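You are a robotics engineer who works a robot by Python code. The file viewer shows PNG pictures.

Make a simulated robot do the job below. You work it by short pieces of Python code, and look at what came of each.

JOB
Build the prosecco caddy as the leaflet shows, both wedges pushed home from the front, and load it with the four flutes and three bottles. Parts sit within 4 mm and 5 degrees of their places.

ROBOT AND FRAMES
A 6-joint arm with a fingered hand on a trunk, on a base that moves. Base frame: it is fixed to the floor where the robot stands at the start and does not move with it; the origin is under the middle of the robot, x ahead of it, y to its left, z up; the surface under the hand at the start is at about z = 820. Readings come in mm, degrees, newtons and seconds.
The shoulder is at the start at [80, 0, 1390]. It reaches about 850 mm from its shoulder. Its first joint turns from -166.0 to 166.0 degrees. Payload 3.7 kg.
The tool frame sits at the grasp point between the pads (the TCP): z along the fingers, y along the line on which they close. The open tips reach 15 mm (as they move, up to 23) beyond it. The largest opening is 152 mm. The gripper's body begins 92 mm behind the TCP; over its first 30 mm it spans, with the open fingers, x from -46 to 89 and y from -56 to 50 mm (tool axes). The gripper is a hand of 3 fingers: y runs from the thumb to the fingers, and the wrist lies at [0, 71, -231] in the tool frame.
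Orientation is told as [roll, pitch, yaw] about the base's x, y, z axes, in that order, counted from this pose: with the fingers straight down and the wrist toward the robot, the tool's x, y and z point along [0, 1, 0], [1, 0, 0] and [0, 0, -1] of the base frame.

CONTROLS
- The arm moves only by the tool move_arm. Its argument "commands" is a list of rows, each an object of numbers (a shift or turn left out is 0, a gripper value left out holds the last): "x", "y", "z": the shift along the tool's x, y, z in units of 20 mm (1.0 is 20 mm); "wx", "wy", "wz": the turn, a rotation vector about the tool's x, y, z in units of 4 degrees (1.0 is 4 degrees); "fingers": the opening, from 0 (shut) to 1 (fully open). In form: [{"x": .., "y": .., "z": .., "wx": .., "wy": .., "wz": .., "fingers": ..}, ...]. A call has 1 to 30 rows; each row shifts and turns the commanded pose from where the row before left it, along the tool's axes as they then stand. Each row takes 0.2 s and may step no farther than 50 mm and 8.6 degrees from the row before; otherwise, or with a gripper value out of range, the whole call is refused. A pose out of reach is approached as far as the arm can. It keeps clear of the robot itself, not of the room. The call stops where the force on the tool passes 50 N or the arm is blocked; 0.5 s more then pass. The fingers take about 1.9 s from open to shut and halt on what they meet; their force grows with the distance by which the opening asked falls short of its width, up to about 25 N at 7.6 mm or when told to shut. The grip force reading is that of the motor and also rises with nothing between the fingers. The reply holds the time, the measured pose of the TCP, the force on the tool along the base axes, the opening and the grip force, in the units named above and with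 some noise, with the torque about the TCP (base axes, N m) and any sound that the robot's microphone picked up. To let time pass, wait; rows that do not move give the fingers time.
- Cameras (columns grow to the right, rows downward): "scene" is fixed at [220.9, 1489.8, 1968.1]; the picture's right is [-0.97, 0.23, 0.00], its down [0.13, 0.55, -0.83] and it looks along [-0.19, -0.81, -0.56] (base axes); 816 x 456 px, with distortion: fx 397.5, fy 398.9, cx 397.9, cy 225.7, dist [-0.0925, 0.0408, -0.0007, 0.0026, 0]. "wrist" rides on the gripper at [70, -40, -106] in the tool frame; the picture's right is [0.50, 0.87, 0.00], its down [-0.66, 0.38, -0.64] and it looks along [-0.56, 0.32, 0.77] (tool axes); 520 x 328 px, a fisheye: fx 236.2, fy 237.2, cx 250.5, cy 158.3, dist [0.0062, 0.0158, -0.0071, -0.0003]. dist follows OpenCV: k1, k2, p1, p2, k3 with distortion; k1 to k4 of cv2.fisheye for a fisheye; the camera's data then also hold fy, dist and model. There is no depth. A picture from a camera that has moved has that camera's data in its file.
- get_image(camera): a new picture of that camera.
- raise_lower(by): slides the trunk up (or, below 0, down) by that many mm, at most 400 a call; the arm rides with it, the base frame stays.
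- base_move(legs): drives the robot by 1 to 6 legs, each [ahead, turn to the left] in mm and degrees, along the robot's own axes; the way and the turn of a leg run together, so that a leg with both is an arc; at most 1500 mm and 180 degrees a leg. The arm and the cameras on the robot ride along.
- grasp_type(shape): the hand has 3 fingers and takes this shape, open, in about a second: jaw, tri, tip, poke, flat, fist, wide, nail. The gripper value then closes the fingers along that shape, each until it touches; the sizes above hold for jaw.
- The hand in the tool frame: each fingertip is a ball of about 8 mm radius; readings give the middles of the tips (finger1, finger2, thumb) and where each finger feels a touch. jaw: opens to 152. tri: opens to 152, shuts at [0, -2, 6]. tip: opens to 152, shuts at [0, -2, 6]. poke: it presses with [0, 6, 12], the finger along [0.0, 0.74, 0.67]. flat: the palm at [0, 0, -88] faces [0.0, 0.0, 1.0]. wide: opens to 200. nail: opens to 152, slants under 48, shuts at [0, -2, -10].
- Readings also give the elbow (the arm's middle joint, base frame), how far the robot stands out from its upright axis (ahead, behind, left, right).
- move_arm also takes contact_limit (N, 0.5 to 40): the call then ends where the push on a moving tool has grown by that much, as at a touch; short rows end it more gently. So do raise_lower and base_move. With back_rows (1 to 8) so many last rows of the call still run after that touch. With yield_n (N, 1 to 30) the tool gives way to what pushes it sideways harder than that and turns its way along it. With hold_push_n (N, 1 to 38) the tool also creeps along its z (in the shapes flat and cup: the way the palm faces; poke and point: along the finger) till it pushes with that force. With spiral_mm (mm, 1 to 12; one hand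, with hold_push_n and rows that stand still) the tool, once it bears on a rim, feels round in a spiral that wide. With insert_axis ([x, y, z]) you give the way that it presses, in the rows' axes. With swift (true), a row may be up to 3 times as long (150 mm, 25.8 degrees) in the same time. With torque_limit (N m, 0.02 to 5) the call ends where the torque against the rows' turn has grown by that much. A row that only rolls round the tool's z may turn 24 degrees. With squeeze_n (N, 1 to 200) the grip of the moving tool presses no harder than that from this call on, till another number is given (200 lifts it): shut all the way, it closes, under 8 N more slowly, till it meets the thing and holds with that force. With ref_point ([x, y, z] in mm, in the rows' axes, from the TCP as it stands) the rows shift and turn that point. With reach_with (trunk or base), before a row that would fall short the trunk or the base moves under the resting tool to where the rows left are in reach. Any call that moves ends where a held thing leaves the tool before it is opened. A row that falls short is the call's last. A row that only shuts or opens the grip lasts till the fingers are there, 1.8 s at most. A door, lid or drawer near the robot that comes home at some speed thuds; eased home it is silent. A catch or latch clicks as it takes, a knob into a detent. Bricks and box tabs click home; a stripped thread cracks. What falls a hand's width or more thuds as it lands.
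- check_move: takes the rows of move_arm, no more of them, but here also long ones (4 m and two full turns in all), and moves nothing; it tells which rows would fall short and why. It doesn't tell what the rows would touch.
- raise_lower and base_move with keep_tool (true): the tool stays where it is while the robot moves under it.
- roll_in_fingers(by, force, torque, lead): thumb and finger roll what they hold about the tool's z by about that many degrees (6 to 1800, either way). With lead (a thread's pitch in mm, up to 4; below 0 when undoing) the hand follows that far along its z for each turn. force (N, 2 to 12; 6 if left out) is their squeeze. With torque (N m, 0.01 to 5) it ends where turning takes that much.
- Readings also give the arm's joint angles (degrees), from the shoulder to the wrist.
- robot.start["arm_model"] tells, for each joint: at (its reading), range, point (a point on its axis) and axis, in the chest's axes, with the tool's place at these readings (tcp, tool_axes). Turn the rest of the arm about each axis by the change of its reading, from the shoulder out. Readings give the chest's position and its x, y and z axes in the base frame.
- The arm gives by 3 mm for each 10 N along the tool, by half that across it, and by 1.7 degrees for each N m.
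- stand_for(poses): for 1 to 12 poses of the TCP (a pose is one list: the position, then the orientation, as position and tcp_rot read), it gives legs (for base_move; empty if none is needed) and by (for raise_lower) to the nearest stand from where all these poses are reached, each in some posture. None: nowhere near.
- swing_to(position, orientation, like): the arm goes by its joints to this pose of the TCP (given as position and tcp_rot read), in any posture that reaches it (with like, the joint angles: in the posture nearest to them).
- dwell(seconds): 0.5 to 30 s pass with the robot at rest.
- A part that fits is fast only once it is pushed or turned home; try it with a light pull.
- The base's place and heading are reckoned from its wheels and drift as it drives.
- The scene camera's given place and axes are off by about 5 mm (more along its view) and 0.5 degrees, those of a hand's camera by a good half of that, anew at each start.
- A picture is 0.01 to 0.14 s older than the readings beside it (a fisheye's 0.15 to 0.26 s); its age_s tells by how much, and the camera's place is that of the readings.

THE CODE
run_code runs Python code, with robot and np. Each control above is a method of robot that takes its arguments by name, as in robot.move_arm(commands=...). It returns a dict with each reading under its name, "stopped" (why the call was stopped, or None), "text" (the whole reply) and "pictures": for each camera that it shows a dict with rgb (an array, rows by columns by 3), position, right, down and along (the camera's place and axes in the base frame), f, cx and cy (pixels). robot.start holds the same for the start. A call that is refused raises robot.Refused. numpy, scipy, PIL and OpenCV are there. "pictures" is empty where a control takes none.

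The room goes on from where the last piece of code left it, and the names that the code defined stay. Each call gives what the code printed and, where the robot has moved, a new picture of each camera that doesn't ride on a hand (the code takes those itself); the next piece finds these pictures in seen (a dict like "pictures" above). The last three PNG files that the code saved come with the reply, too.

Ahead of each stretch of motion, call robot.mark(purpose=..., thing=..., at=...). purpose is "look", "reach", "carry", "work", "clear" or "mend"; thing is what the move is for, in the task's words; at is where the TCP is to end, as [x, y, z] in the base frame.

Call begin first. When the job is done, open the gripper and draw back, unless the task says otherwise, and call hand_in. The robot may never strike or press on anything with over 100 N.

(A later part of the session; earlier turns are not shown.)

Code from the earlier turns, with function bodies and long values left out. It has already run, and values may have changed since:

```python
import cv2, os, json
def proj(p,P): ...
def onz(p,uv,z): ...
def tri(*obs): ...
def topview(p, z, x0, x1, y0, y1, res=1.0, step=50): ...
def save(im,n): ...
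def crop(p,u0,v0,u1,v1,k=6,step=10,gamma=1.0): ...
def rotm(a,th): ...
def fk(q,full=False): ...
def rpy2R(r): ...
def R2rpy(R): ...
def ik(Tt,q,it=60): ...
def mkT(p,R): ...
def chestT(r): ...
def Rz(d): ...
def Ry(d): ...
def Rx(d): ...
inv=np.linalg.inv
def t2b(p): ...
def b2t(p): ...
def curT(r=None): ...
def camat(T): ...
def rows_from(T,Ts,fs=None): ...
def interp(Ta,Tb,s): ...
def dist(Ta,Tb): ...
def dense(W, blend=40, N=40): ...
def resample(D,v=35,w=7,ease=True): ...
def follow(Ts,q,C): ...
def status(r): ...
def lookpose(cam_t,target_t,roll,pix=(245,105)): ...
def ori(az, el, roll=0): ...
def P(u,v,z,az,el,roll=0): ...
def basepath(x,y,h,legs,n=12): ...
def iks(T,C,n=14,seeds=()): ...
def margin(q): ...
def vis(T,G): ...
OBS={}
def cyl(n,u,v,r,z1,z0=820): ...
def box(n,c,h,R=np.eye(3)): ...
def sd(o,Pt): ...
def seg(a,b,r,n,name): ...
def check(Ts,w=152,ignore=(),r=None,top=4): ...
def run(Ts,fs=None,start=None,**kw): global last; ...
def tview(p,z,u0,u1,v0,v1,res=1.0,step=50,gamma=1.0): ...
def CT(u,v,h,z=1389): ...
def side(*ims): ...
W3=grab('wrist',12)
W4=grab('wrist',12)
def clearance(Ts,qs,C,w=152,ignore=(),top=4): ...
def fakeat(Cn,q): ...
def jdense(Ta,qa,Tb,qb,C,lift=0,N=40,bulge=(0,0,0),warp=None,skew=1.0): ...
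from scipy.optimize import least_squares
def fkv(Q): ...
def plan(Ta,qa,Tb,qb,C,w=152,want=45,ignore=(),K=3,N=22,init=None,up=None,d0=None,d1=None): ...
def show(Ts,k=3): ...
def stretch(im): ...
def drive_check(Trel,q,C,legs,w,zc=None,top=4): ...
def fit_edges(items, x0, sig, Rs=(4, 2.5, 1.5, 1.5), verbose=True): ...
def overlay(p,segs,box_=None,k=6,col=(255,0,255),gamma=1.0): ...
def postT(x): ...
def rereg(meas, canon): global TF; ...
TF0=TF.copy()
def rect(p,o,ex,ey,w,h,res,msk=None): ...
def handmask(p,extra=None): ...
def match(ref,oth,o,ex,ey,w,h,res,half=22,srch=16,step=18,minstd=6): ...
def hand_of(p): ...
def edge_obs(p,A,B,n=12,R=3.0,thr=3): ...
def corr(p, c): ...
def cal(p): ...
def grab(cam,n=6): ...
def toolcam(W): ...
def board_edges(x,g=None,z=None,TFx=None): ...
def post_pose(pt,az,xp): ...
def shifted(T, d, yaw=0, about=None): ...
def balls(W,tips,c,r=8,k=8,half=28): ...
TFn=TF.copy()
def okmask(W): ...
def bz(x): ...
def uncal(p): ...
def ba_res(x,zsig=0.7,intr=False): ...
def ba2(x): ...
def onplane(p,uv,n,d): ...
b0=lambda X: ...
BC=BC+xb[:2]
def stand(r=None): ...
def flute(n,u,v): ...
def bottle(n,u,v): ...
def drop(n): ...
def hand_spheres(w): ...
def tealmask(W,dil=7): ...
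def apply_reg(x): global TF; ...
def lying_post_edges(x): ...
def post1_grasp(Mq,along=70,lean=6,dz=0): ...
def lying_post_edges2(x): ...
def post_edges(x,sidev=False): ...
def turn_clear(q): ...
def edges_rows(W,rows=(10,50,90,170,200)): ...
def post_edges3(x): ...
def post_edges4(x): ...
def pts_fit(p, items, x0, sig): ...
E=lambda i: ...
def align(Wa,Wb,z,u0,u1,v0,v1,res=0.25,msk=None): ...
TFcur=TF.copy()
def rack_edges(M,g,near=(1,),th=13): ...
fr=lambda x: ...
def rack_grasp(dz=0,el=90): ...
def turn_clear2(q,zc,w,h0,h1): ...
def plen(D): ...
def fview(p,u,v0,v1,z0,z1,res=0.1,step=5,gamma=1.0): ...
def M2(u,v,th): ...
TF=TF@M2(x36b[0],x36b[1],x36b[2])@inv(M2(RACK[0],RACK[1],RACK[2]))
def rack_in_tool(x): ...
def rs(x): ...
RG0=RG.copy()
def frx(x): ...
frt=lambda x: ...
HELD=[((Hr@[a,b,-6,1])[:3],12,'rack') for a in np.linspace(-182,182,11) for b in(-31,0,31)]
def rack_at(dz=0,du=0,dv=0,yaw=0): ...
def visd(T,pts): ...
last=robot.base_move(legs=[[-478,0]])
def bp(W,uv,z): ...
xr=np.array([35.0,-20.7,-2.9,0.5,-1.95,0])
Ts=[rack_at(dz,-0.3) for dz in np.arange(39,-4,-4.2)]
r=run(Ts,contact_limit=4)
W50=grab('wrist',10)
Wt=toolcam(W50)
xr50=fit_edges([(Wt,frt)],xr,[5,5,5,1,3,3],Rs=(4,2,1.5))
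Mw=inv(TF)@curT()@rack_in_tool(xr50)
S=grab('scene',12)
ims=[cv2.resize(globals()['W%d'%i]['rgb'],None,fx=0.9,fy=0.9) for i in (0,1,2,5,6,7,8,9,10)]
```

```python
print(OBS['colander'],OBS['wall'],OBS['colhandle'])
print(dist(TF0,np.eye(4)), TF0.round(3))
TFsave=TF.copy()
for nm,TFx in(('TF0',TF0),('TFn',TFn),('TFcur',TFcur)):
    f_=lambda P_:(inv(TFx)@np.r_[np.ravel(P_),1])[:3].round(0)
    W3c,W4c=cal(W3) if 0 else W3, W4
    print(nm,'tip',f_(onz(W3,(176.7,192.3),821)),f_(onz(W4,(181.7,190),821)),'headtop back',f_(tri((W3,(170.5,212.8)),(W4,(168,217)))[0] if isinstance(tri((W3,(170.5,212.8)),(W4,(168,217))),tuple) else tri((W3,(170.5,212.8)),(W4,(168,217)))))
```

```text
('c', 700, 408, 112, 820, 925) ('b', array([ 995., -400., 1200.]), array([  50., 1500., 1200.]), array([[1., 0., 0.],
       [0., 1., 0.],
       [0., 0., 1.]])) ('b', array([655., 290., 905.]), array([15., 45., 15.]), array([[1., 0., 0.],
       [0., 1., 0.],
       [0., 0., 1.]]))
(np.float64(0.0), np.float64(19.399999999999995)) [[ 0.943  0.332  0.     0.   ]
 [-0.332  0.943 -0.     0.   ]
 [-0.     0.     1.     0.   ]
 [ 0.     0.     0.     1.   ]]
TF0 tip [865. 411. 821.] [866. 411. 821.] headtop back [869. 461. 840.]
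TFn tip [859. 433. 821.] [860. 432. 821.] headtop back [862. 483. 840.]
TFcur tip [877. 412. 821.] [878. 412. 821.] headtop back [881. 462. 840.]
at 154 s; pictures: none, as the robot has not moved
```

```python
HELD_RACK=HELD; HELD=[]
def colander(u,v):
    cyl('colander',u,v,112,925,914); cyl('colander2',u,v,104,914,890); cyl('colander3',u,v,92,890,865); cyl('colander4',u,v,82,865)
colander(700,408)
box('rack',[575.1,-326.8,1074],[41.5,192,6])
for nm,v in(('postL',-161.4),('postR',-492.2)): box(nm,[575.1,v,962],[13.3,13.3,106]); box(nm+'ten',[575.1,v,1092],[8.8,8.8,12])
def wgrasp(ang,tilt=0,tdir=0):
    # wedge frame: x along the tongue, z up, origin under the head's middle; returns the tool in that frame
    R=Rz(tdir)@Ry(tilt)@Rz(-tdir)@ori(ang,90)
    return mkT(np.array([0,0,12.5])-R@[0,0,6],R)
def WT(u,v,z,phi): return TF@mkT([u,v,z],Rz(phi))
res_=[]
for ang in (0,60,90,120,180,210,240,300,330):
  for tilt,tdir in [(0,0)]+[(12,a) for a in range(0,360,45)]:
    T=WT(868,452,821,-90)@wgrasp(ang,tilt,tdir); best=None
    for (v,h) in ((450,0),(300,0),(600,0),(300,30),(600,-30)):
        C=CT(225,v,h,1230)
        for q in iks(T,C,0,seeds=[[0,60,0,50,40,-90,100],[0,60,0,50,-40,-90,-100],[0,60,0,60,0,-100,0]]):
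            c_=clearance([T],[q],C,45,ignore=('table',),top=2); sc=min(c_[0][1][0],margin(q)*3)
            if best is None or sc>best[0]: best=(round(sc),ang,tilt,tdir,v,h,q.round(0).tolist(),c_)
    if best: res_.append(best)
for r_ in sorted(res_,key=lambda a:-a[0])[:25]: print(r_)
```

```text
(10, 0, 12, 225, 600, 0, [14.0, 35.0, 0.0, 82.0, 5.0, -68.0, 163.0], [('colander', (10, 'fingerbase', 0)), ('wall', (15, 'thumbbase', 0))])
(10, 0, 12, 315, 600, 0, [22.0, 38.0, 0.0, 75.0, 24.0, -70.0, 162.0], [('colander', (10, 'elbow', 0)), ('wall', (15, 'thumbbase', 0))])
(10, 120, 12, 225, 300, 0, [-13.0, 60.0, 0.0, 36.0, 28.0, -101.0, 76.0], [('colander', (10, 'fingerbase', 0)), ('wall', (12, 'wrist', 0))])
(9, 120, 12, 315, 450, 0, [9.0, 58.0, 0.0, 36.0, 42.0, -111.0, 56.0], [('wall', (9, 'wrist', 0)), ('colander', (11, 'fingerbase', 0))])
(8, 300, 12, 135, 450, 0, [-10.0, 58.0, 0.0, 37.0, -44.0, -88.0, -115.0], [('wall', (8, 'palm', 0)), ('colander2', (13, 'fingerbase', 0))])
(8, 300, 12, 180, 450, 0, [-12.0, 48.0, 0.0, 55.0, -49.0, -89.0, -116.0], [('colander2', (8, 'fingerbase', 0)), ('colander', (11, 'fingerbase', 0))])
(8, 330, 12, 45, 300, 0, [-16.0, 54.0, 0.0, 49.0, -18.0, -81.0, -134.0], [('wall', (8, 'thumbbase', 0)), ('colander2', (10, 'fingerbase', 0))])
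(7, 0, 0, 0, 600, 0, [17.0, 43.0, 0.0, 69.0, 11.0, -74.0, 164.0], [('wall', (7, 'thumbbase', 0)), ('colander', (21, 'fingerbase', 0))])
(7, 0, 12, 0, 600, 0, [22.0, 46.0, 0.0, 61.0, 24.0, -73.0, 163.0], [('wall', (7, 'thumbbase', 0)), ('colander', (23, 'fingerbase', 0))])
(7, 0, 12, 180, 600, 0, [11.0, 40.0, 0.0, 73.0, -2.0, -72.0, 164.0], [('wall', (7, 'thumbbase', 0)), ('colander', (20, 'fingerbase', 0))])
(7, 300, 12, 45, 450, 0, [-3.0, 55.0, 0.0, 46.0, -26.0, -89.0, -121.0], [('colander2', (7, 'fingerbase', 0)), ('wall', (8, 'palm', 0))])
(7, 330, 12, 135, 450, 0, [-8.0, 49.0, 0.0, 57.0, -30.0, -81.0, -148.0], [('wall', (7, 'thumbbase', 0)), ('colander', (12, 'fingerbase', 0))])
(6, 330, 12, 0, 600, 0, [18.0, 46.0, 0.0, 64.0, 1.0, -74.0, -164.0], [('colander', (6, 'fingerbase', 0)), ('colander2', (6, 'fingerbase', 0))])
(5, 120, 12, 270, 300, 0, [-9.0, 53.0, 0.0, 50.0, 36.0, -104.0, 74.0], [('colander', (5, 'fingerbase', 0)), ('colander2', (13, 'fingerbase', 0))])
(4, 0, 12, 270, 600, 0, [18.0, 34.0, 0.0, 83.0, 16.0, -67.0, 162.0], [('colander', (4, 'elbow', 0)), ('colander2', (13, 'fingerbase', 0))])
(4, 300, 0, 0, 450, 0, [-7.0, 47.0, 0.0, 62.0, -36.0, -90.0, -119.0], [('colander', (4, 'fingerbase', 0)), ('fluteP2foot', (4, 'upper', 0))])
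(4, 330, 0, 0, 600, 0, [13.0, 43.0, 0.0, 69.0, -11.0, -74.0, -163.0], [('colander', (4, 'fingerbase', 0)), ('colander2', (4, 'fingerbase', 0))])
(4, 330, 12, 180, 300, 0, [-25.0, 52.0, 0.0, 48.0, -43.0, -80.0, -128.0], [('colander2', (4, 'fingerbase', 0)), ('colander', (7, 'fingerbase', 0))])
(1, 300, 12, 0, 300, 0, [-17.0, 52.0, 0.0, 53.0, -28.0, -92.0, -105.0], [('colander', (1, 'fingerbase', 0)), ('colander2', (1, 'fingerbase', 0))])
(1, 300, 12, 225, 300, 0, [-27.0, 51.0, 0.0, 48.0, -51.0, -91.0, -97.0], [('colander', (1, 'fingerbase', 0)), ('colander2', (3, 'fingerbase', 0))])
(0, 0, 12, 45, 300, 0, [-12.0, 49.0, 0.0, 58.0, 0.0, -75.0, -165.0], [('wall', (0, 'thumbbase', 0)), ('fluteP1foot', (6, 'upper', 0))])
(0, 0, 12, 135, 300, 0, [-20.0, 54.0, 0.0, 47.0, -17.0, -74.0, -163.0], [('wall', (0, 'thumbbase', 0)), ('colander', (29, 'fingerbase', 0))])
(0, 300, 12, 90, 450, 0, [-6.0, 62.0, 0.0, 29.0, -35.0, -85.0, -116.0], [('wall', (0, 'palm', 0)), ('colander', (13, 'fingerbase', 0))])
(0, 330, 12, 90, 450, 0, [-4.0, 52.0, 0.0, 52.0, -20.0, -82.0, -149.0], [('wall', (0, 'palm', 0)), ('colander2', (14, 'fingerbase', 0))])
(-2, 90, 12, 225, 300, 0, [-12.0, 49.0, 0.0, 58.0, 29.0, -92.0, 104.0], [('colander', (-2, 'fingerbase', 0)), ('colander2', (0, 'fingerbase', 0))])
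at 154 s; pictures: none, as the robot has not moved
```

```python
print(last['text'])
TFs=TF0
def sp(uv,z): return (inv(TFs)@np.r_[np.ravel(onz(S,uv,z)),1])[:3].round(0)
print('corner FL',sp((251,342),821),'corner BL',sp((108,324),821),'leg foot',sp((279,442),0))
for n,uv,z in(('wedge2 head',(147.3,299),835),('wedge2 tip',(155,293),823),('wedge1 head',(272.3,268.5),835),('wedge1 tip',(273.6,263.3),823),('col left',(155.7,289),925),('col right',(210.5,274),925),('col top',(192,264),925),('col bot',(172,299),925)): print(n,sp(uv,z))
save(crop(S,90,290,420,456,k=4,step=20),'s.png')
```

```text
time_s: 154.0
position: [412.2, -469.4, 1075.5]
tcp_rot: [1.7, -0.5, 158.8]
wrist_force: [-1.0, -1.1, -0.4]
ft_torque: [0.05, 0.03, -0.07]
width: 101.1
grip_force: 9.1
shape: jaw
fingertips: [[48.2, 28.3, 6.8], [-48.0, 28.2, 7.2], [0.1, -68.9, 5.8]]
touch: [[47.8, 22.7, 6.9], [-48.5, 21.8, 6.6], [0.0, -62.1, 0.7]]
joint angles: [-65.9, 9.3, 0.0, 125.3, 13.5, -96.9, 162.1]
elbow: [198.4, -290.3, 1150.0]
joints allow a turn about the tool's z of: [10.0, -50.0]
trunk travel left (down, up): [-840.0, 0.0]
robot x, y, heading: [166.3, -153.8, -110.7]
stands out: [302.0, 268.0, 431.0, 304.0]
chest position: [165.0, -152.4, 1479.7]
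chest axes: [[-0.3528, -0.9357, -0.0001], [0.9357, -0.3528, -0.0004], [0.0003, -0.0002, 1.0]]
stopped in row 11: the force on the tool changed by as much as was asked; the commanded pose now lies on the row's line, as far along as the tool got
corner FL [351. 607. 821.] corner BL [952. 603. 821.] leg foot [414. 568.   0.]
wedge2 head [866. 467. 835.]
wedge2 tip [867. 419. 823.]
wedge1 head [414. 216. 835.]
wedge1 tip [429. 167. 823.]
col left [775. 492. 925.]
col right [599. 380. 925.]
col top [710. 331. 925.]
col bot [678. 534. 925.]
at 154 s; pictures: s.png
```

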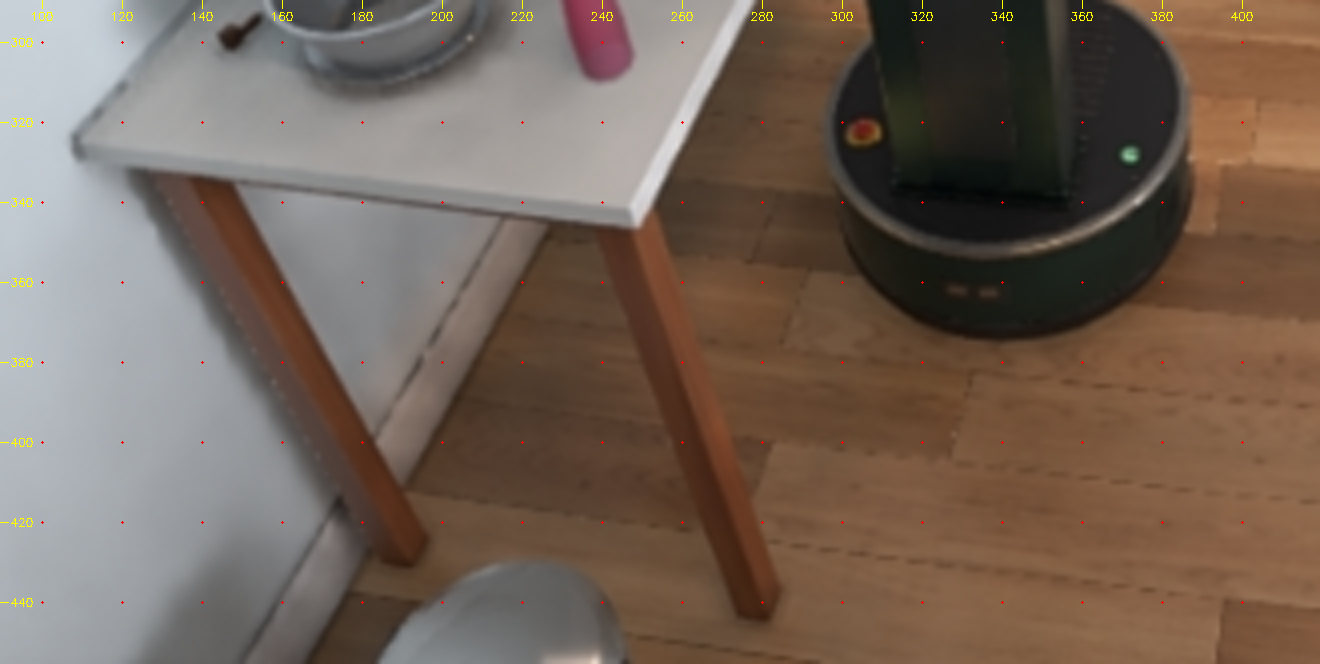

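```python
def colU(u,v,h): return max((Rz(h)@[a,b,0])[0]+u for a in(-57,-172) for b in(-98,98))
res_=[]
for ang,tilt,tdir in ((0,5,270),(300,10,150),(120,12,270)):
    T=WT(868,452,821,-90)@wgrasp(ang,tilt,tdir)
    for u in(215,280,340):
      for v in(100,170,240,300):
        if np.hypot(418-u,550-v)<325: continue
        for z in(1300,1360,1420,1479):
            C=CT(u,v,10,z)
            for q in iks(T,C,0,seeds=[[0,50,0,50,40,-90,100],[-20,50,0,50,-40,-60,-150],[-20,50,0,50,140,45,30]]):
                c_=clearance([T],[q],C,45,ignore=('table',),top=4)
                res_.append((ang,u,v,z,round(margin(q)),q.round(0).astype(int).tolist(),[(a,b[0],b[1]) for a,b in c_]))
for r_ in res_:
    if r_[4]>=4 and r_[6][0][1]>4: print(r_)
```

```text
(0, 215, 170, 1300, 5, [-19, 54, 0, 30, -28, -46, -138], [('wall', 11, 'thumbbase'), ('colander', 15, 'fingerbase'), ('colander2', 20, 'fingerbase'), ('colander3', 31, 'fingerbase')])
(0, 215, 170, 1300, 5, [-19, 54, 0, 30, 152, 46, 42], [('wall', 11, 'thumbbase'), ('colander', 15, 'fingerbase'), ('colander2', 20, 'fingerbase'), ('colander3', 31, 'fingerbase')])
(0, 215, 240, 1300, 20, [-12, 43, 0, 52, -19, -54, -152], [('wall', 11, 'thumbbase'), ('fluteP1foot', 13, 'upper'), ('colander', 15, 'fingerbase'), ('colander2', 20, 'fingerbase')])
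(0, 215, 240, 1360, 5, [-12, 47, 0, 30, -26, -38, -143], [('wall', 11, 'thumbbase'), ('colander', 15, 'fingerbase'), ('colander2', 20, 'fingerbase'), ('colander3', 31, 'fingerbase')])
(0, 215, 240, 1360, 5, [-12, 47, 0, 30, 154, 38, 37], [('wall', 11, 'thumbbase'), ('colander', 15, 'fingerbase'), ('colander2', 20, 'fingerbase'), ('colander3', 31, 'fingerbase')])
(0, 280, 100, 1300, 18, [-29, 48, 0, 43, -32, -57, -132], [('wall', 11, 'thumbbase'), ('colander', 15, 'fingerbase'), ('colander2', 20, 'fingerbase'), ('colander3', 31, 'fingerbase')])
(0, 280, 170, 1360, 24, [-23, 38, 0, 49, -29, -51, -136], [('wall', 11, 'thumbbase'), ('colander', 15, 'fingerbase'), ('colander2', 20, 'fingerbase'), ('colander3', 31, 'fingerbase')])
(0, 280, 170, 1360, 4, [-23, 38, 0, 49, 151, 51, 44], [('wall', 11, 'thumbbase'), ('colander', 15, 'fingerbase'), ('colander2', 20, 'fingerbase'), ('colander3', 31, 'fingerbase')])
(0, 280, 240, 1360, 24, [-15, 30, 0, 64, -22, -54, -148], [('wall', 11, 'thumbbase'), ('colander', 15, 'fingerbase'), ('fluteP1foot', 16, 'upper'), ('colander2', 20, 'fingerbase')])
(0, 280, 240, 1420, 20, [-15, 33, 0, 45, -28, -39, -139], [('wall', 11, 'thumbbase'), ('colander', 15, 'fingerbase'), ('colander2', 20, 'fingerbase'), ('colander3', 31, 'fingerbase')])
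(0, 280, 240, 1420, 12, [-15, 33, 0, 45, 152, 39, 41], [('wall', 11, 'thumbbase'), ('colander', 15, 'fingerbase'), ('colander2', 20, 'fingerbase'), ('colander3', 31, 'fingerbase')])
(0, 340, 100, 1300, 38, [-33, 36, 0, 66, -31, -69, -134], [('wall', 11, 'thumbbase'), ('colander', 15, 'fingerbase'), ('colander2', 20, 'fingerbase'), ('fluteP1foot', 24, 'upper')])
(0, 340, 100, 1360, 26, [-33, 37, 0, 51, -35, -57, -125], [('wall', 11, 'thumbbase'), ('colander', 15, 'fingerbase'), ('colander2', 20, 'fingerbase'), ('colander3', 31, 'fingerbase')])
(0, 340, 170, 1360, 35, [-27, 26, 0, 70, -29, -61, -137], [('wall', 11, 'thumbbase'), ('colander', 15, 'fingerbase'), ('fluteP1foot', 17, 'upper'), ('colander2', 20, 'fingerbase')])
(0, 340, 170, 1420, 28, [-27, 29, 0, 53, -35, -48, -127], [('wall', 11, 'thumbbase'), ('colander', 15, 'fingerbase'), ('colander2', 20, 'fingerbase'), ('colander3', 31, 'fingerbase')])
(0, 340, 170, 1420, 7, [-27, 29, 0, 53, 145, 48, 53], [('wall', 11, 'thumbbase'), ('colander', 15, 'fingerbase'), ('colander2', 20, 'fingerbase'), ('colander3', 31, 'fingerbase')])
(120, 280, 170, 1300, 22, [-13, 47, 0, 47, 35, -89, 80], [('colander', 5, 'fingerbase'), ('colander2', 13, 'fingerbase'), ('wall', 18, 'fingerbase'), ('colander3', 25, 'fingerbase')])
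(120, 280, 240, 1300, 17, [-5, 41, 0, 59, 36, -98, 77], [('colander', 5, 'fingerbase'), ('colander2', 13, 'fingerbase'), ('wall', 18, 'fingerbase'), ('colander3', 25, 'fingerbase')])
(120, 280, 240, 1360, 17, [-5, 42, 0, 42, 35, -86, 69], [('colander', 5, 'fingerbase'), ('colander2', 13, 'fingerbase'), ('wall', 18, 'fingerbase'), ('colander3', 25, 'fingerbase')])
(120, 340, 100, 1300, 27, [-22, 41, 0, 58, 34, -88, 91], [('colander', 5, 'fingerbase'), ('colander2', 13, 'fingerbase'), ('wall', 18, 'fingerbase'), ('colander3', 25, 'fingerbase')])
(120, 340, 100, 1360, 16, [-22, 43, 0, 41, 35, -75, 82], [('colander', 5, 'fingerbase'), ('colander2', 13, 'fingerbase'), ('wall', 18, 'fingerbase'), ('colander3', 25, 'fingerbase')])
(120, 340, 170, 1300, 18, [-15, 34, 0, 71, 35, -97, 89], [('colander', 5, 'fingerbase'), ('colander2', 13, 'fingerbase'), ('wall', 18, 'fingerbase'), ('colander3', 25, 'fingerbase')])
(120, 340, 170, 1360, 29, [-15, 34, 0, 59, 35, -86, 81], [('colander', 5, 'fingerbase'), ('colander2', 13, 'fingerbase'), ('wall', 18, 'fingerbase'), ('colander3', 25, 'fingerbase')])
(120, 340, 170, 1420, 13, [-15, 38, 0, 38, 37, -73, 71], [('colander', 5, 'fingerbase'), ('colander2', 13, 'fingerbase'), ('wall', 18, 'fingerbase'), ('colander3', 25, 'fingerbase')])
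at 154 s; pictures: none, as the robot has not moved
```

```python
for (u,v) in((215,0),(215,-150),(215,-280),(215,-400),(150,-280),(280,-280)):
    C=CT(u,v,0,1479)
    for nm,vt in(('L',-161.4),('R',-492.2)):
        o_=[]
        for ang in(0,60,90,120,180,210,240,300,330):
            T=WT(520,vt,1080,0)@wgrasp(ang)
            ss=iks(T,C,0,seeds=[[0,20,0,100,40,-90,120],[0,20,0,100,-40,-90,-120]])
            if ss: q=max(ss,key=margin); o_.append((ang,round(margin(q)),round(q[5]),round(q[6])))
        print(u,v,nm,o_)
```

```text
215 0 L [(210, 3, -108, -161)]
215 0 R [(90, 0, -115, -70), (120, 10, -105, -100), (180, 16, -84, -156), (240, 27, -87, 145), (300, 6, -109, 90), (330, 0, -115, 56)]
215 -150 L []
215 -150 R [(180, 14, -101, -153), (240, 14, -100, 158)]
215 -280 L []
215 -280 R [(180, 2, -113, -145), (210, 5, -105, -167), (240, 3, -104, 169)]
215 -400 L [(0, 4, -111, 147), (300, 5, -104, -167), (330, 3, -103, 169)]
215 -400 R []
150 -280 L [(240, 0, -115, -142), (330, 5, -110, 151)]
150 -280 R [(180, 3, -112, -139), (210, 11, -103, -161)]
280 -280 L []
280 -280 R [(180, 2, -112, -152), (240, 0, -108, 162)]
at 154 s; pictures: none, as the robot has not moved
```

```python
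for (u,v) in((215,60),(215,-30),(130,0),(130,-100),(130,-200),(130,-300)):
    C=CT(u,v,0,1479)
    for nm,vt in(('L',-161.4),('R',-492.2)):
        o_=[]
        for ang in(0,60,180,240,300):
          b_=None
          for td in((180,225) if ang==0 else (135,180,225)):
            T=WT(520,vt,1080,0)@wgrasp(ang,12,td)
            ss=iks(T,C,0,seeds=[[0,20,0,100,40,-90,120],[0,20,0,100,-40,-90,-120]])
            if ss:
                q=max(ss,key=margin); c_=(ang,td,round(margin(q)),round(q[5]),round(q[6]))
                if b_ is None or c_[2]>b_[2]: b_=c_
          if b_: o_.append(b_)
        print(u,v,nm,o_)
```

```text
215 60 L [(180, 135, 6, -101, -138), (240, 180, 6, -93, 166)]
215 60 R [(180, 135, 18, -68, -154), (240, 135, 36, -73, 136), (300, 135, 16, -98, 75)]
215 -30 L [(180, 135, 1, -111, -127), (300, 180, 2, -113, 128)]
215 -30 R [(180, 135, 19, -80, -153), (240, 135, 27, -82, 145), (300, 135, 4, -111, 93)]
130 0 L [(180, 135, 7, -108, -127), (300, 135, 9, -106, 130)]
130 0 R [(180, 135, 28, -73, -144), (240, 135, 24, -71, 148), (300, 135, 17, -98, 89)]
130 -100 L [(240, 135, 5, -92, -162), (300, 225, 12, -103, 146)]
130 -100 R [(180, 135, 30, -85, -141), (240, 135, 15, -79, 157), (300, 135, 9, -106, 104)]
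130 -200 L [(240, 135, 10, -101, -148), (300, 225, 6, -94, 158)]
130 -200 R [(180, 135, 20, -95, -136), (240, 135, 5, -84, 167), (300, 135, 6, -109, 116)]
130 -300 L [(0, 225, 4, -111, 125), (240, 180, 11, -104, -133)]
130 -300 R [(180, 135, 10, -105, -129), (300, 135, 8, -107, 126)]
at 154 s; pictures: none, as the robot has not moved
```

```python
robot.mark(purpose='work',thing='rack',at=shifted(curT(),[0,0,-2])[:3,3].round(0).tolist())
Ta=curT()
r=run([shifted(Ta,[0,0,-1.2]),shifted(Ta,[0,0,-2.4]),shifted(Ta,[0,0,-2.4]),shifted(Ta,[0,0,-2.4])]); print(r['ft_torque'])
Ta=curT()
Tb=shifted(Ta,[8,0,80]); Tb[:3,:3]=(TF@mkT([0,0,0],Ry(-8))@inv(TF)@Tb)[:3,:3]
Ts=resample(dense([Ta,shifted(Ta,[0,0,30]),Tb],blend=20),v=22,w=5)
qs=check(Ts,135,ignore=('rack',)); print(robot.check_move(commands=rows_from(Ta,Ts))['text'])
drive_check(inv(chestT(last))@Tb,qs[-1],chestT(last),[[0,89.5]],110,top=5)
```

```text
stopped None | t 155.3 | tab [ 552.7 -292.9 1075.4] rpy [1.8, -0.3, 158.6] F(tab) [0.  0.5 3.1] w 100.9 g 9.1 q [-66.1, 9.1, 0.0, 125.2, 13.4, -96.4, 162.1]
   mean force [0.45, 1.17, 3.71]
   touch [[48.6, 22.1, 7.2], [-47.9, 21.7, 5.7], [-0.4, -62.2, 1.3]]
   joints allow a turn about the tool's z of [10.0, -50.0]
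[0.01, 0.03, -0.07]
rows 6 ikerr 0.0 margin 6.0 maxdq 3.0 qend [ -64.   15.    0.  137.   18. -106.  166.] [('postL', (62, 'finger', 0)), ('postLten', (66, 'fingermid', 0)), ('column', (83, 'upper', 5)), ('postR', (121, 'finger', 0))]
every row is in reach
fingertips at the last pose, as now bent (base frame): [[378.0, -508.0, 1144.0], [413.0, -418.0, 1141.0], [484.0, -497.0, 1156.0]]
drive end [208. -85.  -0.] [('postLten', (36, 'finger', -81)), ('rack', (54, 'finger', -81)), ('colU', (60, '', -81)), ('postL', (68, 'finger', -81)), ('column', (82, 'upper', -81))]
at 155 s; pictures: scene
```

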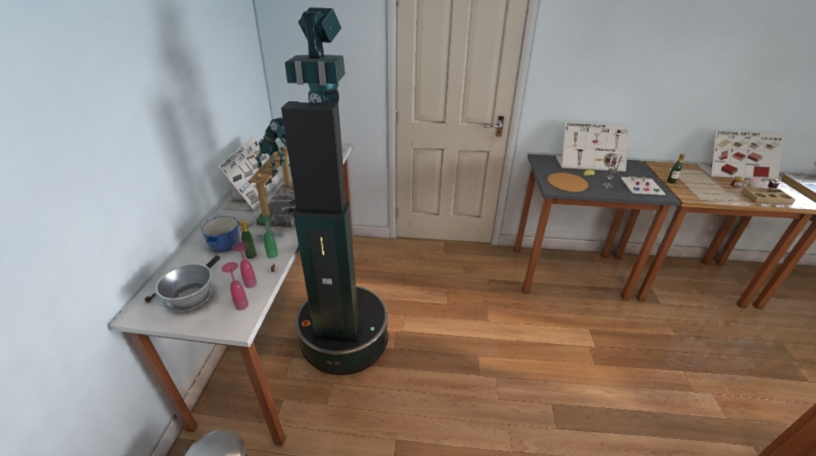

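```python
robot.mark(purpose='clear',thing='rack',at=Tb[:3,3].round(0).tolist())
last=robot.move_arm(commands=[{'fingers':140/152}],squeeze_n=12); status(last)
assert last['width']>132
r=run(Ts,[140/152]*3+[120/152,100/152,90/152][:len(Ts)-3]); assert not r['stopped']
W51=grab('wrist',10); W51['_ok']=tealmask(W51)
frT=lambda x:rack_edges(TF@mkT([x[0],x[1],x[3]],Rz(x[2])),RG0)
x51=fit_edges([(W51,frT)],[575.1,-326.8,-90,1079.5],[5,5,2,5],Rs=(4,2,1.5))
save(overlay(W51,frT(x51),box_=(0,0,520,328),k=2),'o.png')
```

```text
stopped None | t 157.8 | tab [ 553.1 -292.9 1074.9] rpy [1.7, -0.4, 158.8] F(tab) [-0.  -0.4 -0.4] w 139.9 g 0.2 q [-66.1, 9.2, 0.0, 125.1, 13.4, -96.4, 162.1]
   mean force [-0.15, 0.17, -0.2]
   joints allow a turn about the tool's z of [10.0, -50.0]
stopped None | t 159.5 | tab [ 562.2 -291.9 1153.1] rpy [1.7, 7.4, 158.9] F(tab) [ 0.5 -0.5 -0.4] w 99.6 g 4.5 q [-64.1, 15.3, 0.0, 136.2, 17.8, -105.8, 166.3]
   joints allow a turn about the tool's z of [0.0, -30.0]
fit [ 573.59 -326.49  -89.95 1081.62] sd [0.08 0.17 0.05 0.22] rms px 0.36 n 65
at 160 s; pictures: scene, o.png
```

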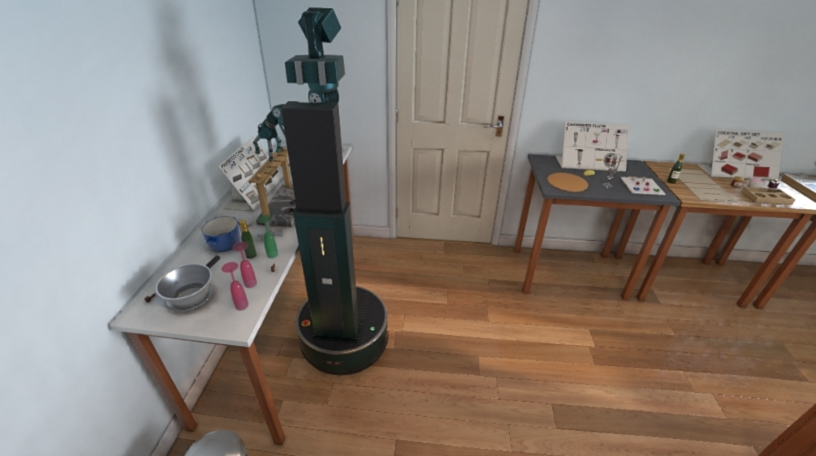

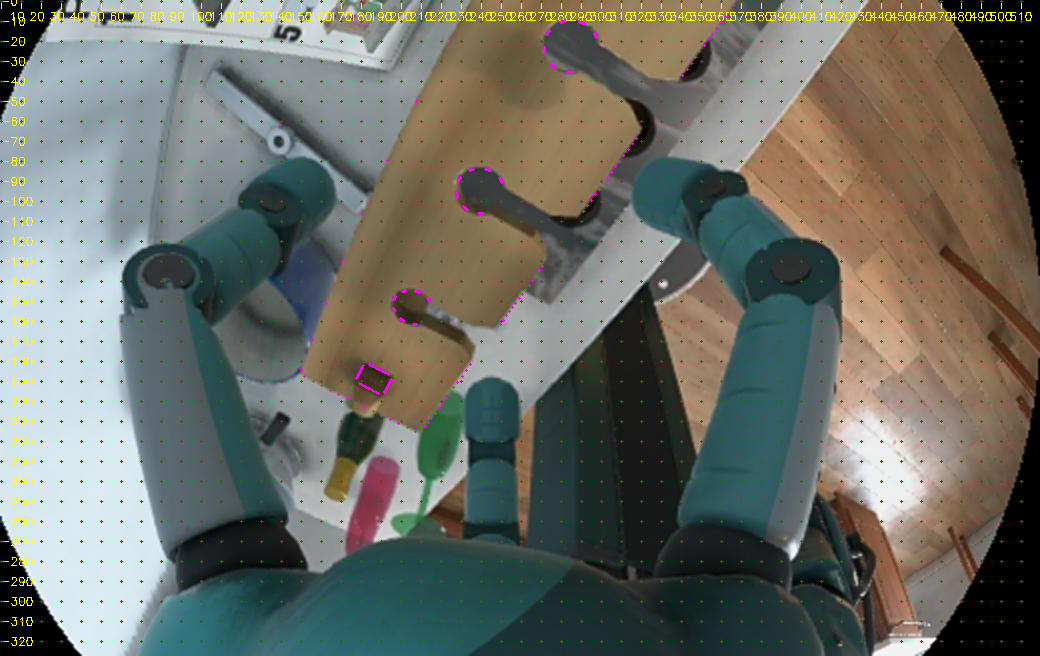

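```python
robot.mark(purpose='reach',thing='near wedge',at=t2b([418,203,839]).round(0).tolist())
last=robot.base_move(legs=[[0,float(-stand()[2])]]); status(last); print(stand())
W52=grab('wrist',10); W52['_ok']=tealmask(W52)
save(overlay(W52,bz([0,0,0,856.5])+frT([575.1,-326.8,-90,1080.5]),box_=(0,0,520,328),k=3),'o.png')
```

```text
stopped None | t 163.6 | tab [ 407.2  271.8 1152.9] rpy [2.0, 7.8, -110.2] F(tab) [0.  0.  0.1] w 89.3 g 0.0 q [-64.3, 15.0, 0.0, 136.4, 17.7, -105.3, 166.2]
[ 207.8  -84.6    1.5 1479.8]
at 164 s; pictures: scene, o.png
```

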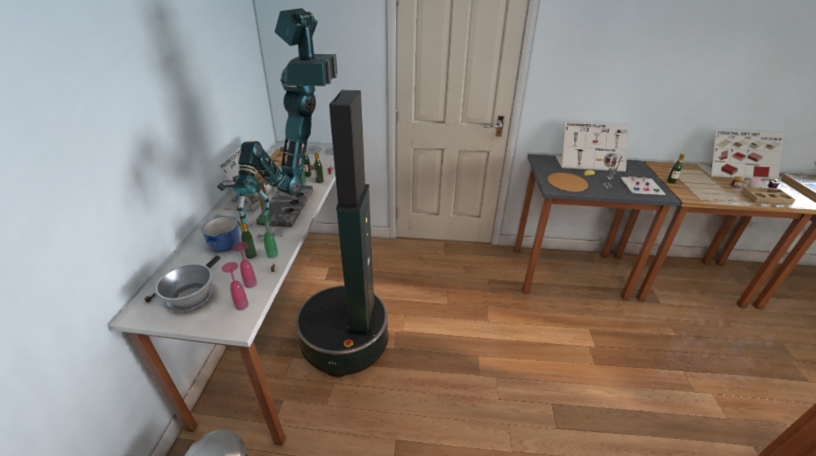

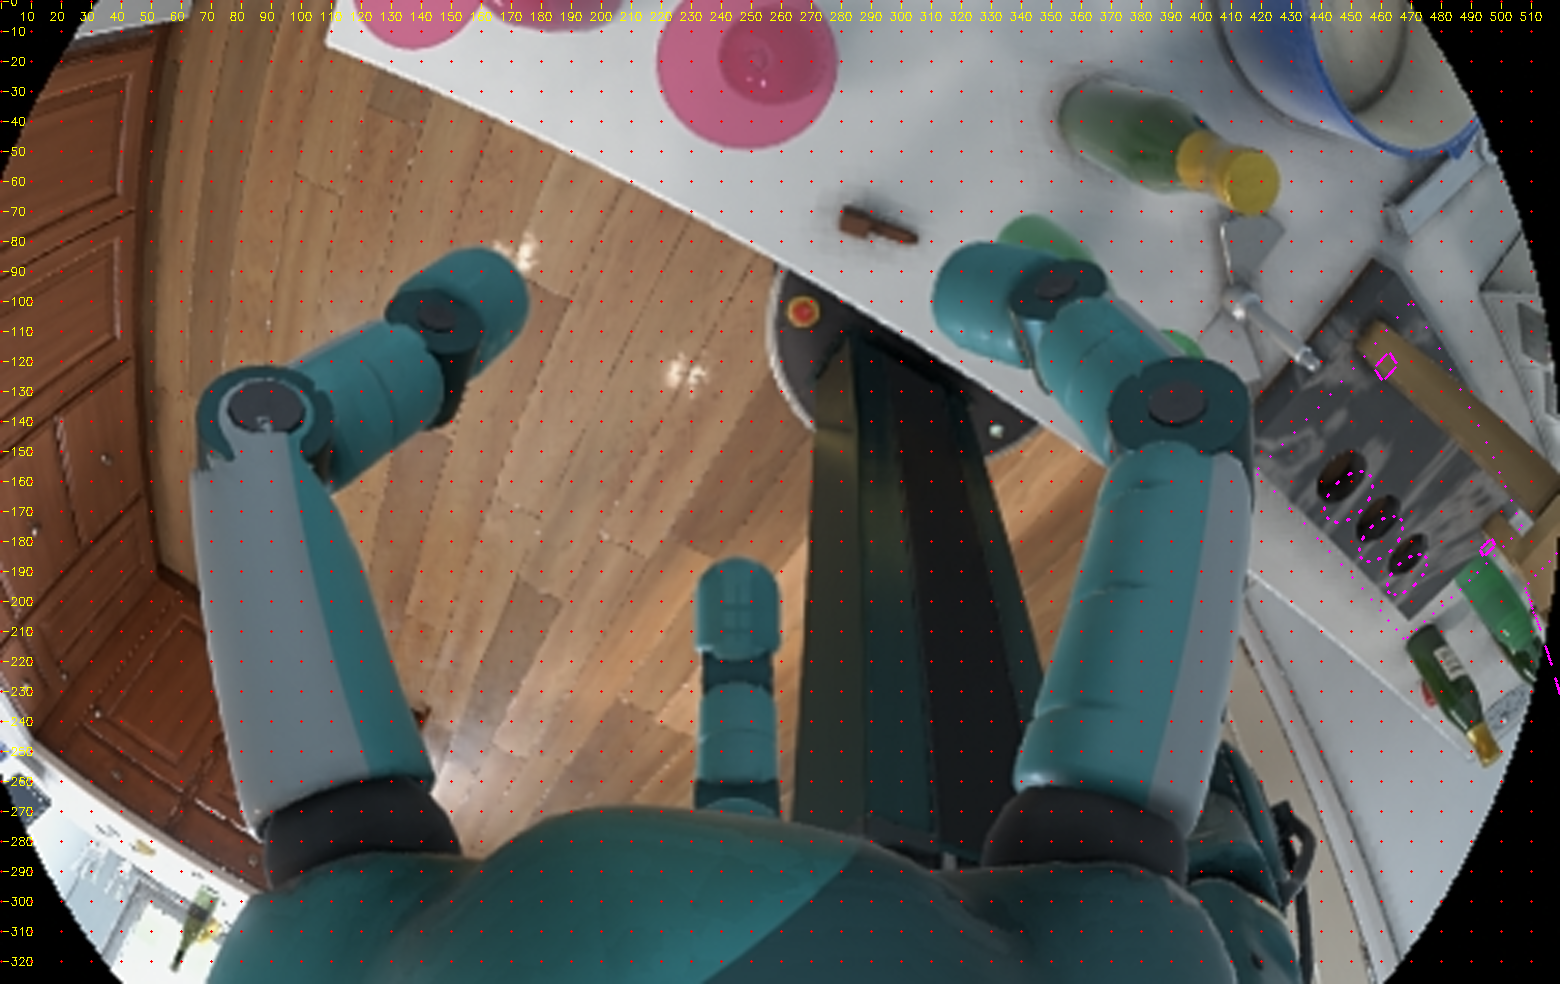

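```python
pp=[((483.4,-243.4),(447,158.5)),((483.4,-326.8),(458.7,172.3)),((483.4,-410.2),(468.7,184.5)),((623.8,-135),(459.7,86)),((438.2,-518.6),(467.5,206))]
def regM(x): return TF@mkT([BC[0]+x[0],BC[1]+x[1],0],Rz(x[2]))@mkT([-BC[0],-BC[1],0],np.eye(3))
o=least_squares(lambda x:np.concatenate([proj(W52,(regM(x)@[a[0],a[1],856.5,1])[None,:3]).ravel()-b for a,b in pp]),[0,0,0]); print(o.x.round(1),o.fun.round(1))
def tedge(x,U=357.5): M=regM(x); return [((M@[U,-300,821,1])[:3],(M@[U,560,821,1])[:3],50)]
x=fit_edges([(W52,lambda x:bz(x)+tedge(x,x[4]))],np.r_[o.x,856.5,357.5],[10,10,2,1,2],Rs=(4,2.5,1.5))
save(overlay(W52,bz(x)+tedge(x,x[4]),box_=(100,0,520,260),k=3),'o.png')
apply_reg(x[:3])
save(crop(W52,272,60,312,90,k=24,step=5,gamma=0.7),'c.png')
print('P1 foot',bp(W52,(248.5,20),1019),'bottleL top',bp(W52,(416.5,60.5),1012),'wedge head',bp(W52,(285,74),840),'tip',bp(W52,(305.5,79.3),823),'table corner',bp(W52,(108.5,15),821))
```

```text
[ 8.1 37.8  2.9] [-2.1 -1.1 -1.1 -0.9 -0.7 -1.3  2.1  2.1  1.3 -0.4]
fit [  9.2   27.04   2.26 855.92 354.47] sd [0.19 0.92 0.04 0.66 0.52] rms px 0.44 n 136
stand [ 207.3  -98.7   -0.7 1479.8]
P1 foot [ 473.8  292.  1019. ] bottleL top [ 548.6  109.9 1012. ] wedge head [407.8 200.9 840. ] tip [417.  159.1 823. ] table corner [353.9 589.3 821. ]
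at 164 s; pictures: o.png, c.png
```

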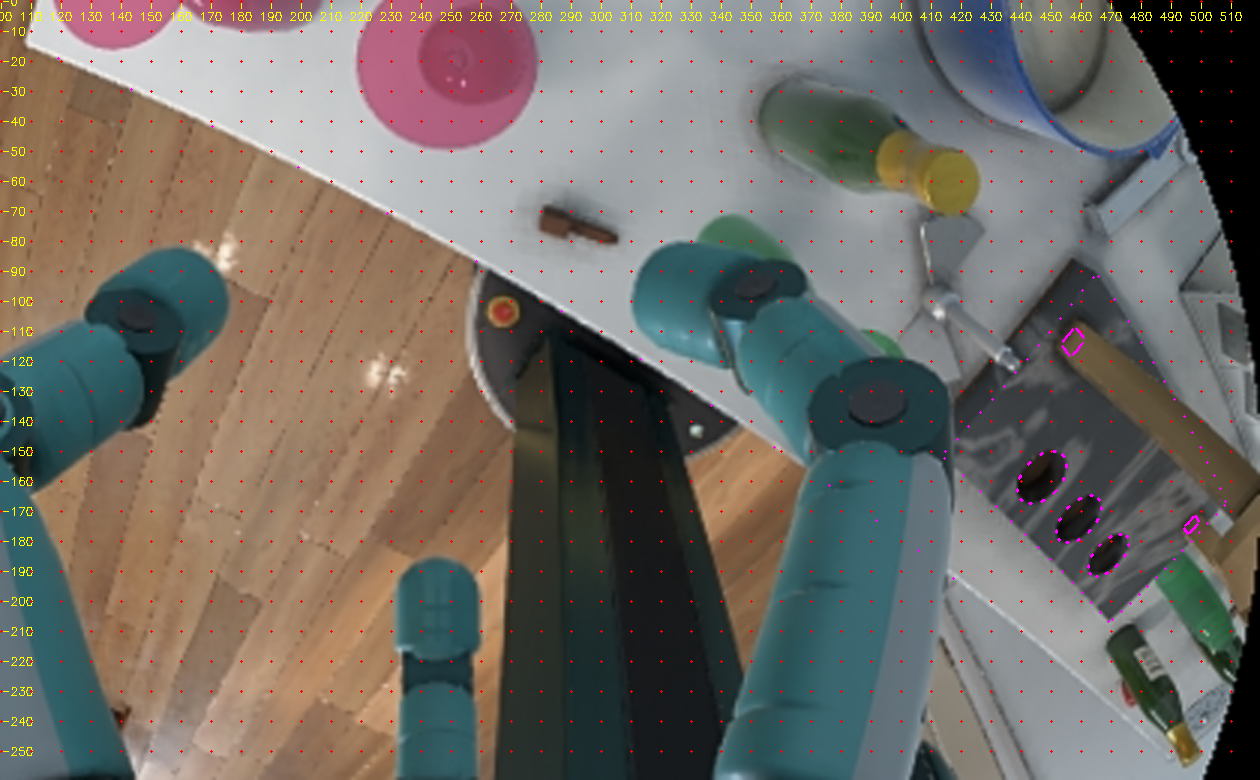

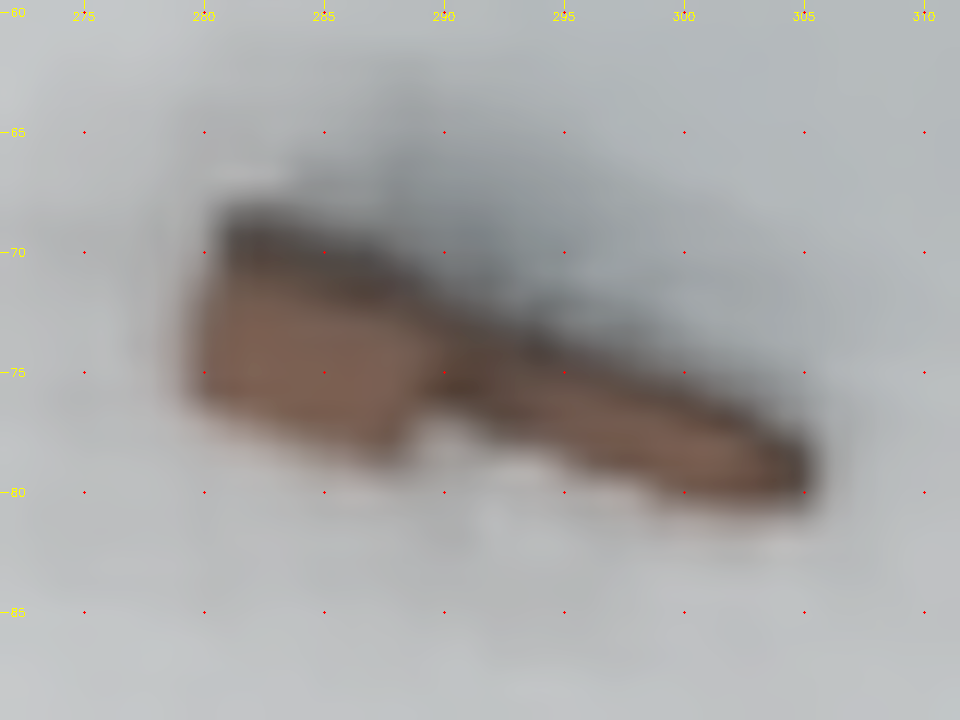

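```python
for n in('fluteP1','fluteP2','fluteGL','bottleL'): drop(n)
flute('fluteP1',474,292); flute('fluteP2',459,420); flute('fluteGL',452,94); bottle('bottleL',549,110)
def wgrasp(ang,tilt=0,tdir=0,h=14.5,off=2.6):
    R=Rz(tdir)@Ry(tilt)@Rz(-tdir)@ori(ang,90)
    sd_={0:(0,-1),180:(0,-1),60:(-.866,.5),240:(-.866,.5),120:(.866,.5),300:(.866,.5)}.get(ang,(0,0))
    return mkT(np.array([0,0,h])-R@[off*sd_[0],off*sd_[1],6],R)
C=chestT(last)
for tilt,td in((0,0),(8,180),(8,225),(8,270),(12,225)):
    g=wgrasp(180,tilt,td); T=WT(408,201,821,-77.6)@g; Ti=WT(520,-492.2,1080,0)@g
    for q in iks(T,C,0,seeds=[[-50,30,0,50,30,-90,40],[-50,30,0,50,-10,-90,0]]): print(tilt,td,q.round(0),round(margin(q)),clearance([T],[q],C,36,ignore=('table',),top=3))
    for q in iks(Ti,C,0,seeds=[[50,20,0,100,-40,-90,-140]]): print('   ins',q.round(0),round(margin(q)),clearance([Ti],[q],C,36,ignore=('rack',),top=3))
```

```text
0 0 [ -59.   15.    0.   64.   29. -106.   48.] 9 [('fluteP1foot', (8, 'wrist', 0)), ('fluteP1', (21, 'fingerbase', 0)), ('fluteGLfoot', (26, 'fore', 0))]
   ins [  53.   25.    0.  106.  -22.  -97. -154.] 18 [('postRten', (11, 'fingermid', 0)), ('postR', (24, 'finger', 0)), ('fluteGRfoot', (77, 'thumb', 0))]
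8 180 [ -63.   20.    0.   55.   26. -106.   53.] 9 [('fluteP1foot', (-12, 'wrist', 0)), ('fluteP1stem', (15, 'wrist', 0)), ('fluteP1', (18, 'fingerbase', 0))]
   ins [  57.   22.    0.  111.  -15.  -94. -151.] 21 [('postRten', (14, 'finger', 0)), ('postR', (26, 'finger', 0)), ('fluteGRfoot', (77, 'thumb', 0))]
8 225 [ -65.   15.    0.   65.   24. -105.   54.] 10 [('fluteP1foot', (4, 'wrist', 0)), ('fluteP1', (23, 'fingerbase', 0)), ('fluteGL', (32, 'fingerbase', 0))]
   ins [  58.   26.    0.  105.  -13.  -99. -152.] 16 [('postRten', (13, 'finger', 0)), ('postR', (27, 'finger', 0)), ('fluteGRfoot', (75, 'thumb', 0))]
8 270 [ -63.   10.    0.   72.   25. -103.   51.] 12 [('fluteP1foot', (24, 'wrist', 0)), ('fluteP1', (27, 'fingerbase', 0)), ('fluteGL', (27, 'fingerbase', 0))]
   ins [  56.   29.    0.  100.  -17. -101. -154.] 14 [('postRten', (11, 'fingermid', 0)), ('postR', (25, 'finger', 0)), ('fluteGRfoot', (75, 'thumb', 0))]
12 225 [ -67.   15.    0.   64.   21. -104.   58.] 11 [('fluteP1foot', (5, 'wrist', 0)), ('fluteP1', (25, 'fingerbase', 0)), ('fluteP1stem', (35, 'wrist', 0))]
   ins [  60.   27.    0.  104.   -9.  -99. -152.] 16 [('postRten', (14, 'finger', 0)), ('postR', (29, 'finger', 0)), ('fluteGRfoot', (74, 'thumb', 0))]
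at 164 s; pictures: none, as the robot has not moved
```

```python
gw=wgrasp(180,6,280); G=WT(408,201,821,-77.6)@gw
Tp=shifted(G,[-10,0,50]); qa=np.array(last['joint angles']); C=chestT(last)
qb,e=ik(inv(C)@Tp,[-63,10,0,72,25,-103,51]); print(qb.round(0),e,clearance([Tp],[qb],C,40))
D=plan(curT(),qa,Tp,qb,C,w=50,want=40,d1=[0.3,0,-1])
Ts=resample(D,v=32,w=7.5); qs=check(Ts,w=50); show(Ts,2); print(qs[:,5].round(0))
print(robot.check_move(commands=rows_from(curT(),Ts+[G]))['text'])
```

```text
[ -63.    8.    0.   86.   29. -114.   57.] 0.00012289995489039803 [('fluteGL', (27, 'fingerbase', 0)), ('fluteP1', (33, 'fingerbase', 0)), ('fluteGLfoot', (37, 'palm', 0)), ('fluteP1foot', (42, 'palm', 0))]
rows 17 ikerr 0.0 margin 1.0 maxdq 10.0 qend [ -63.    8.    0.   86.   29. -114.   57.] [('fluteGL', (25, 'fingerbase', 16)), ('fluteP1', (31, 'fingerbase', 16)), ('fluteGLfoot', (37, 'palm', 16)), ('fluteP1foot', (39, 'fingerbase', 12))]
[[418, 248, 1145], [409, 241, 1117], [401, 234, 1087], [391, 229, 1057], [377, 223, 1025], [366, 215, 986], [376, 207, 939], [395, 203, 902], [400, 201, 892]]
[-105. -105. -106. -106. -107. -108. -108. -109. -109. -109. -109. -108. -108. -109. -111. -113. -114.]
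every row is in reach
fingertips at the last pose, as now bent (base frame): [[485.0, 109.0, 840.0], [475.0, 19.0, 838.0], [402.0, 73.0, 831.0]]
at 164 s; pictures: scene
```

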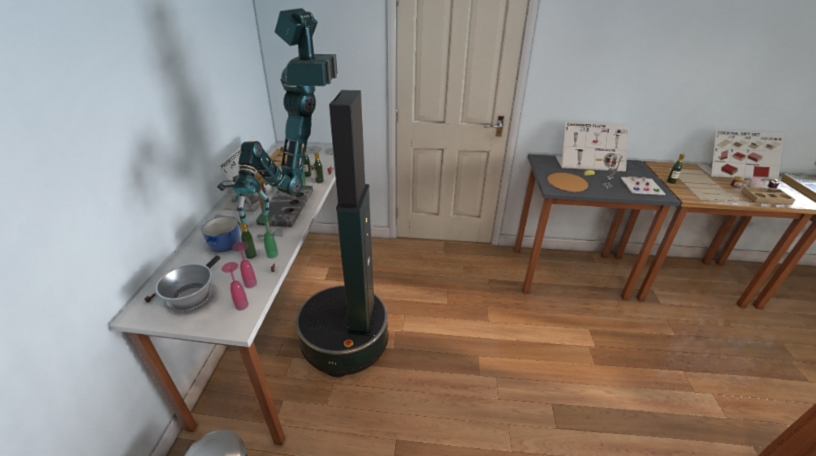

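```python
Tp=shifted(G,[-7,0,38]); qb,e=ik(inv(C)@Tp,qb)
D=plan(curT(),qa,Tp,qb,C,w=50,want=40,d1=[0.3,0,-1])
Ts=resample(D,v=32,w=7.5); qs=check(Ts,w=50)
robot.mark(purpose='reach',thing='near wedge',at=G[:3,3].round(0).tolist())
r=run(Ts,[np.interp(i,[0,5],[80,40])/152 for i in range(len(Ts))])
W53=grab('wrist',12); W53['_ok']=tealmask(W53)
save(cv2.resize(W53['rgb'],None,fx=2,fy=2,interpolation=cv2.INTER_CUBIC),'w.png')
m=proj(W53,np.array([t2b([408,201,840]),t2b([417,159,823])])); print(m)
c=m.mean(0).astype(int); save(crop(W53,c[0]-45,c[1]-45,c[0]+45,c[1]+45,k=11,step=5,gamma=0.7),'c.png')
```

```text
rows 17 ikerr 0.0 margin 4.0 maxdq 11.0 qend [ -63.    8.    0.   82.   28. -111.   55.] [('fluteGL', (24, 'fingerbase', 16)), ('fluteP1', (29, 'fingerbase', 16)), ('fluteGLfoot', (34, 'palm', 16)), ('fluteP1foot', (37, 'palm', 16))]
stopped None | t 167.3 | tab [403.3 201.3 881.2] rpy [1.1, -5.6, -6.5] F(tab) [ 0.6  0.  -0.6] w 39.0 g 0.0 q [-62.9, 8.7, 0.0, 82.3, 28.3, -111.7, 55.0]
   joints allow a turn about the tool's z of [110.0, -10.0]
[[242.7552822  114.73745993]
 [217.46948015 142.40677935]]
at 167 s; pictures: scene, w.png, c.png
```

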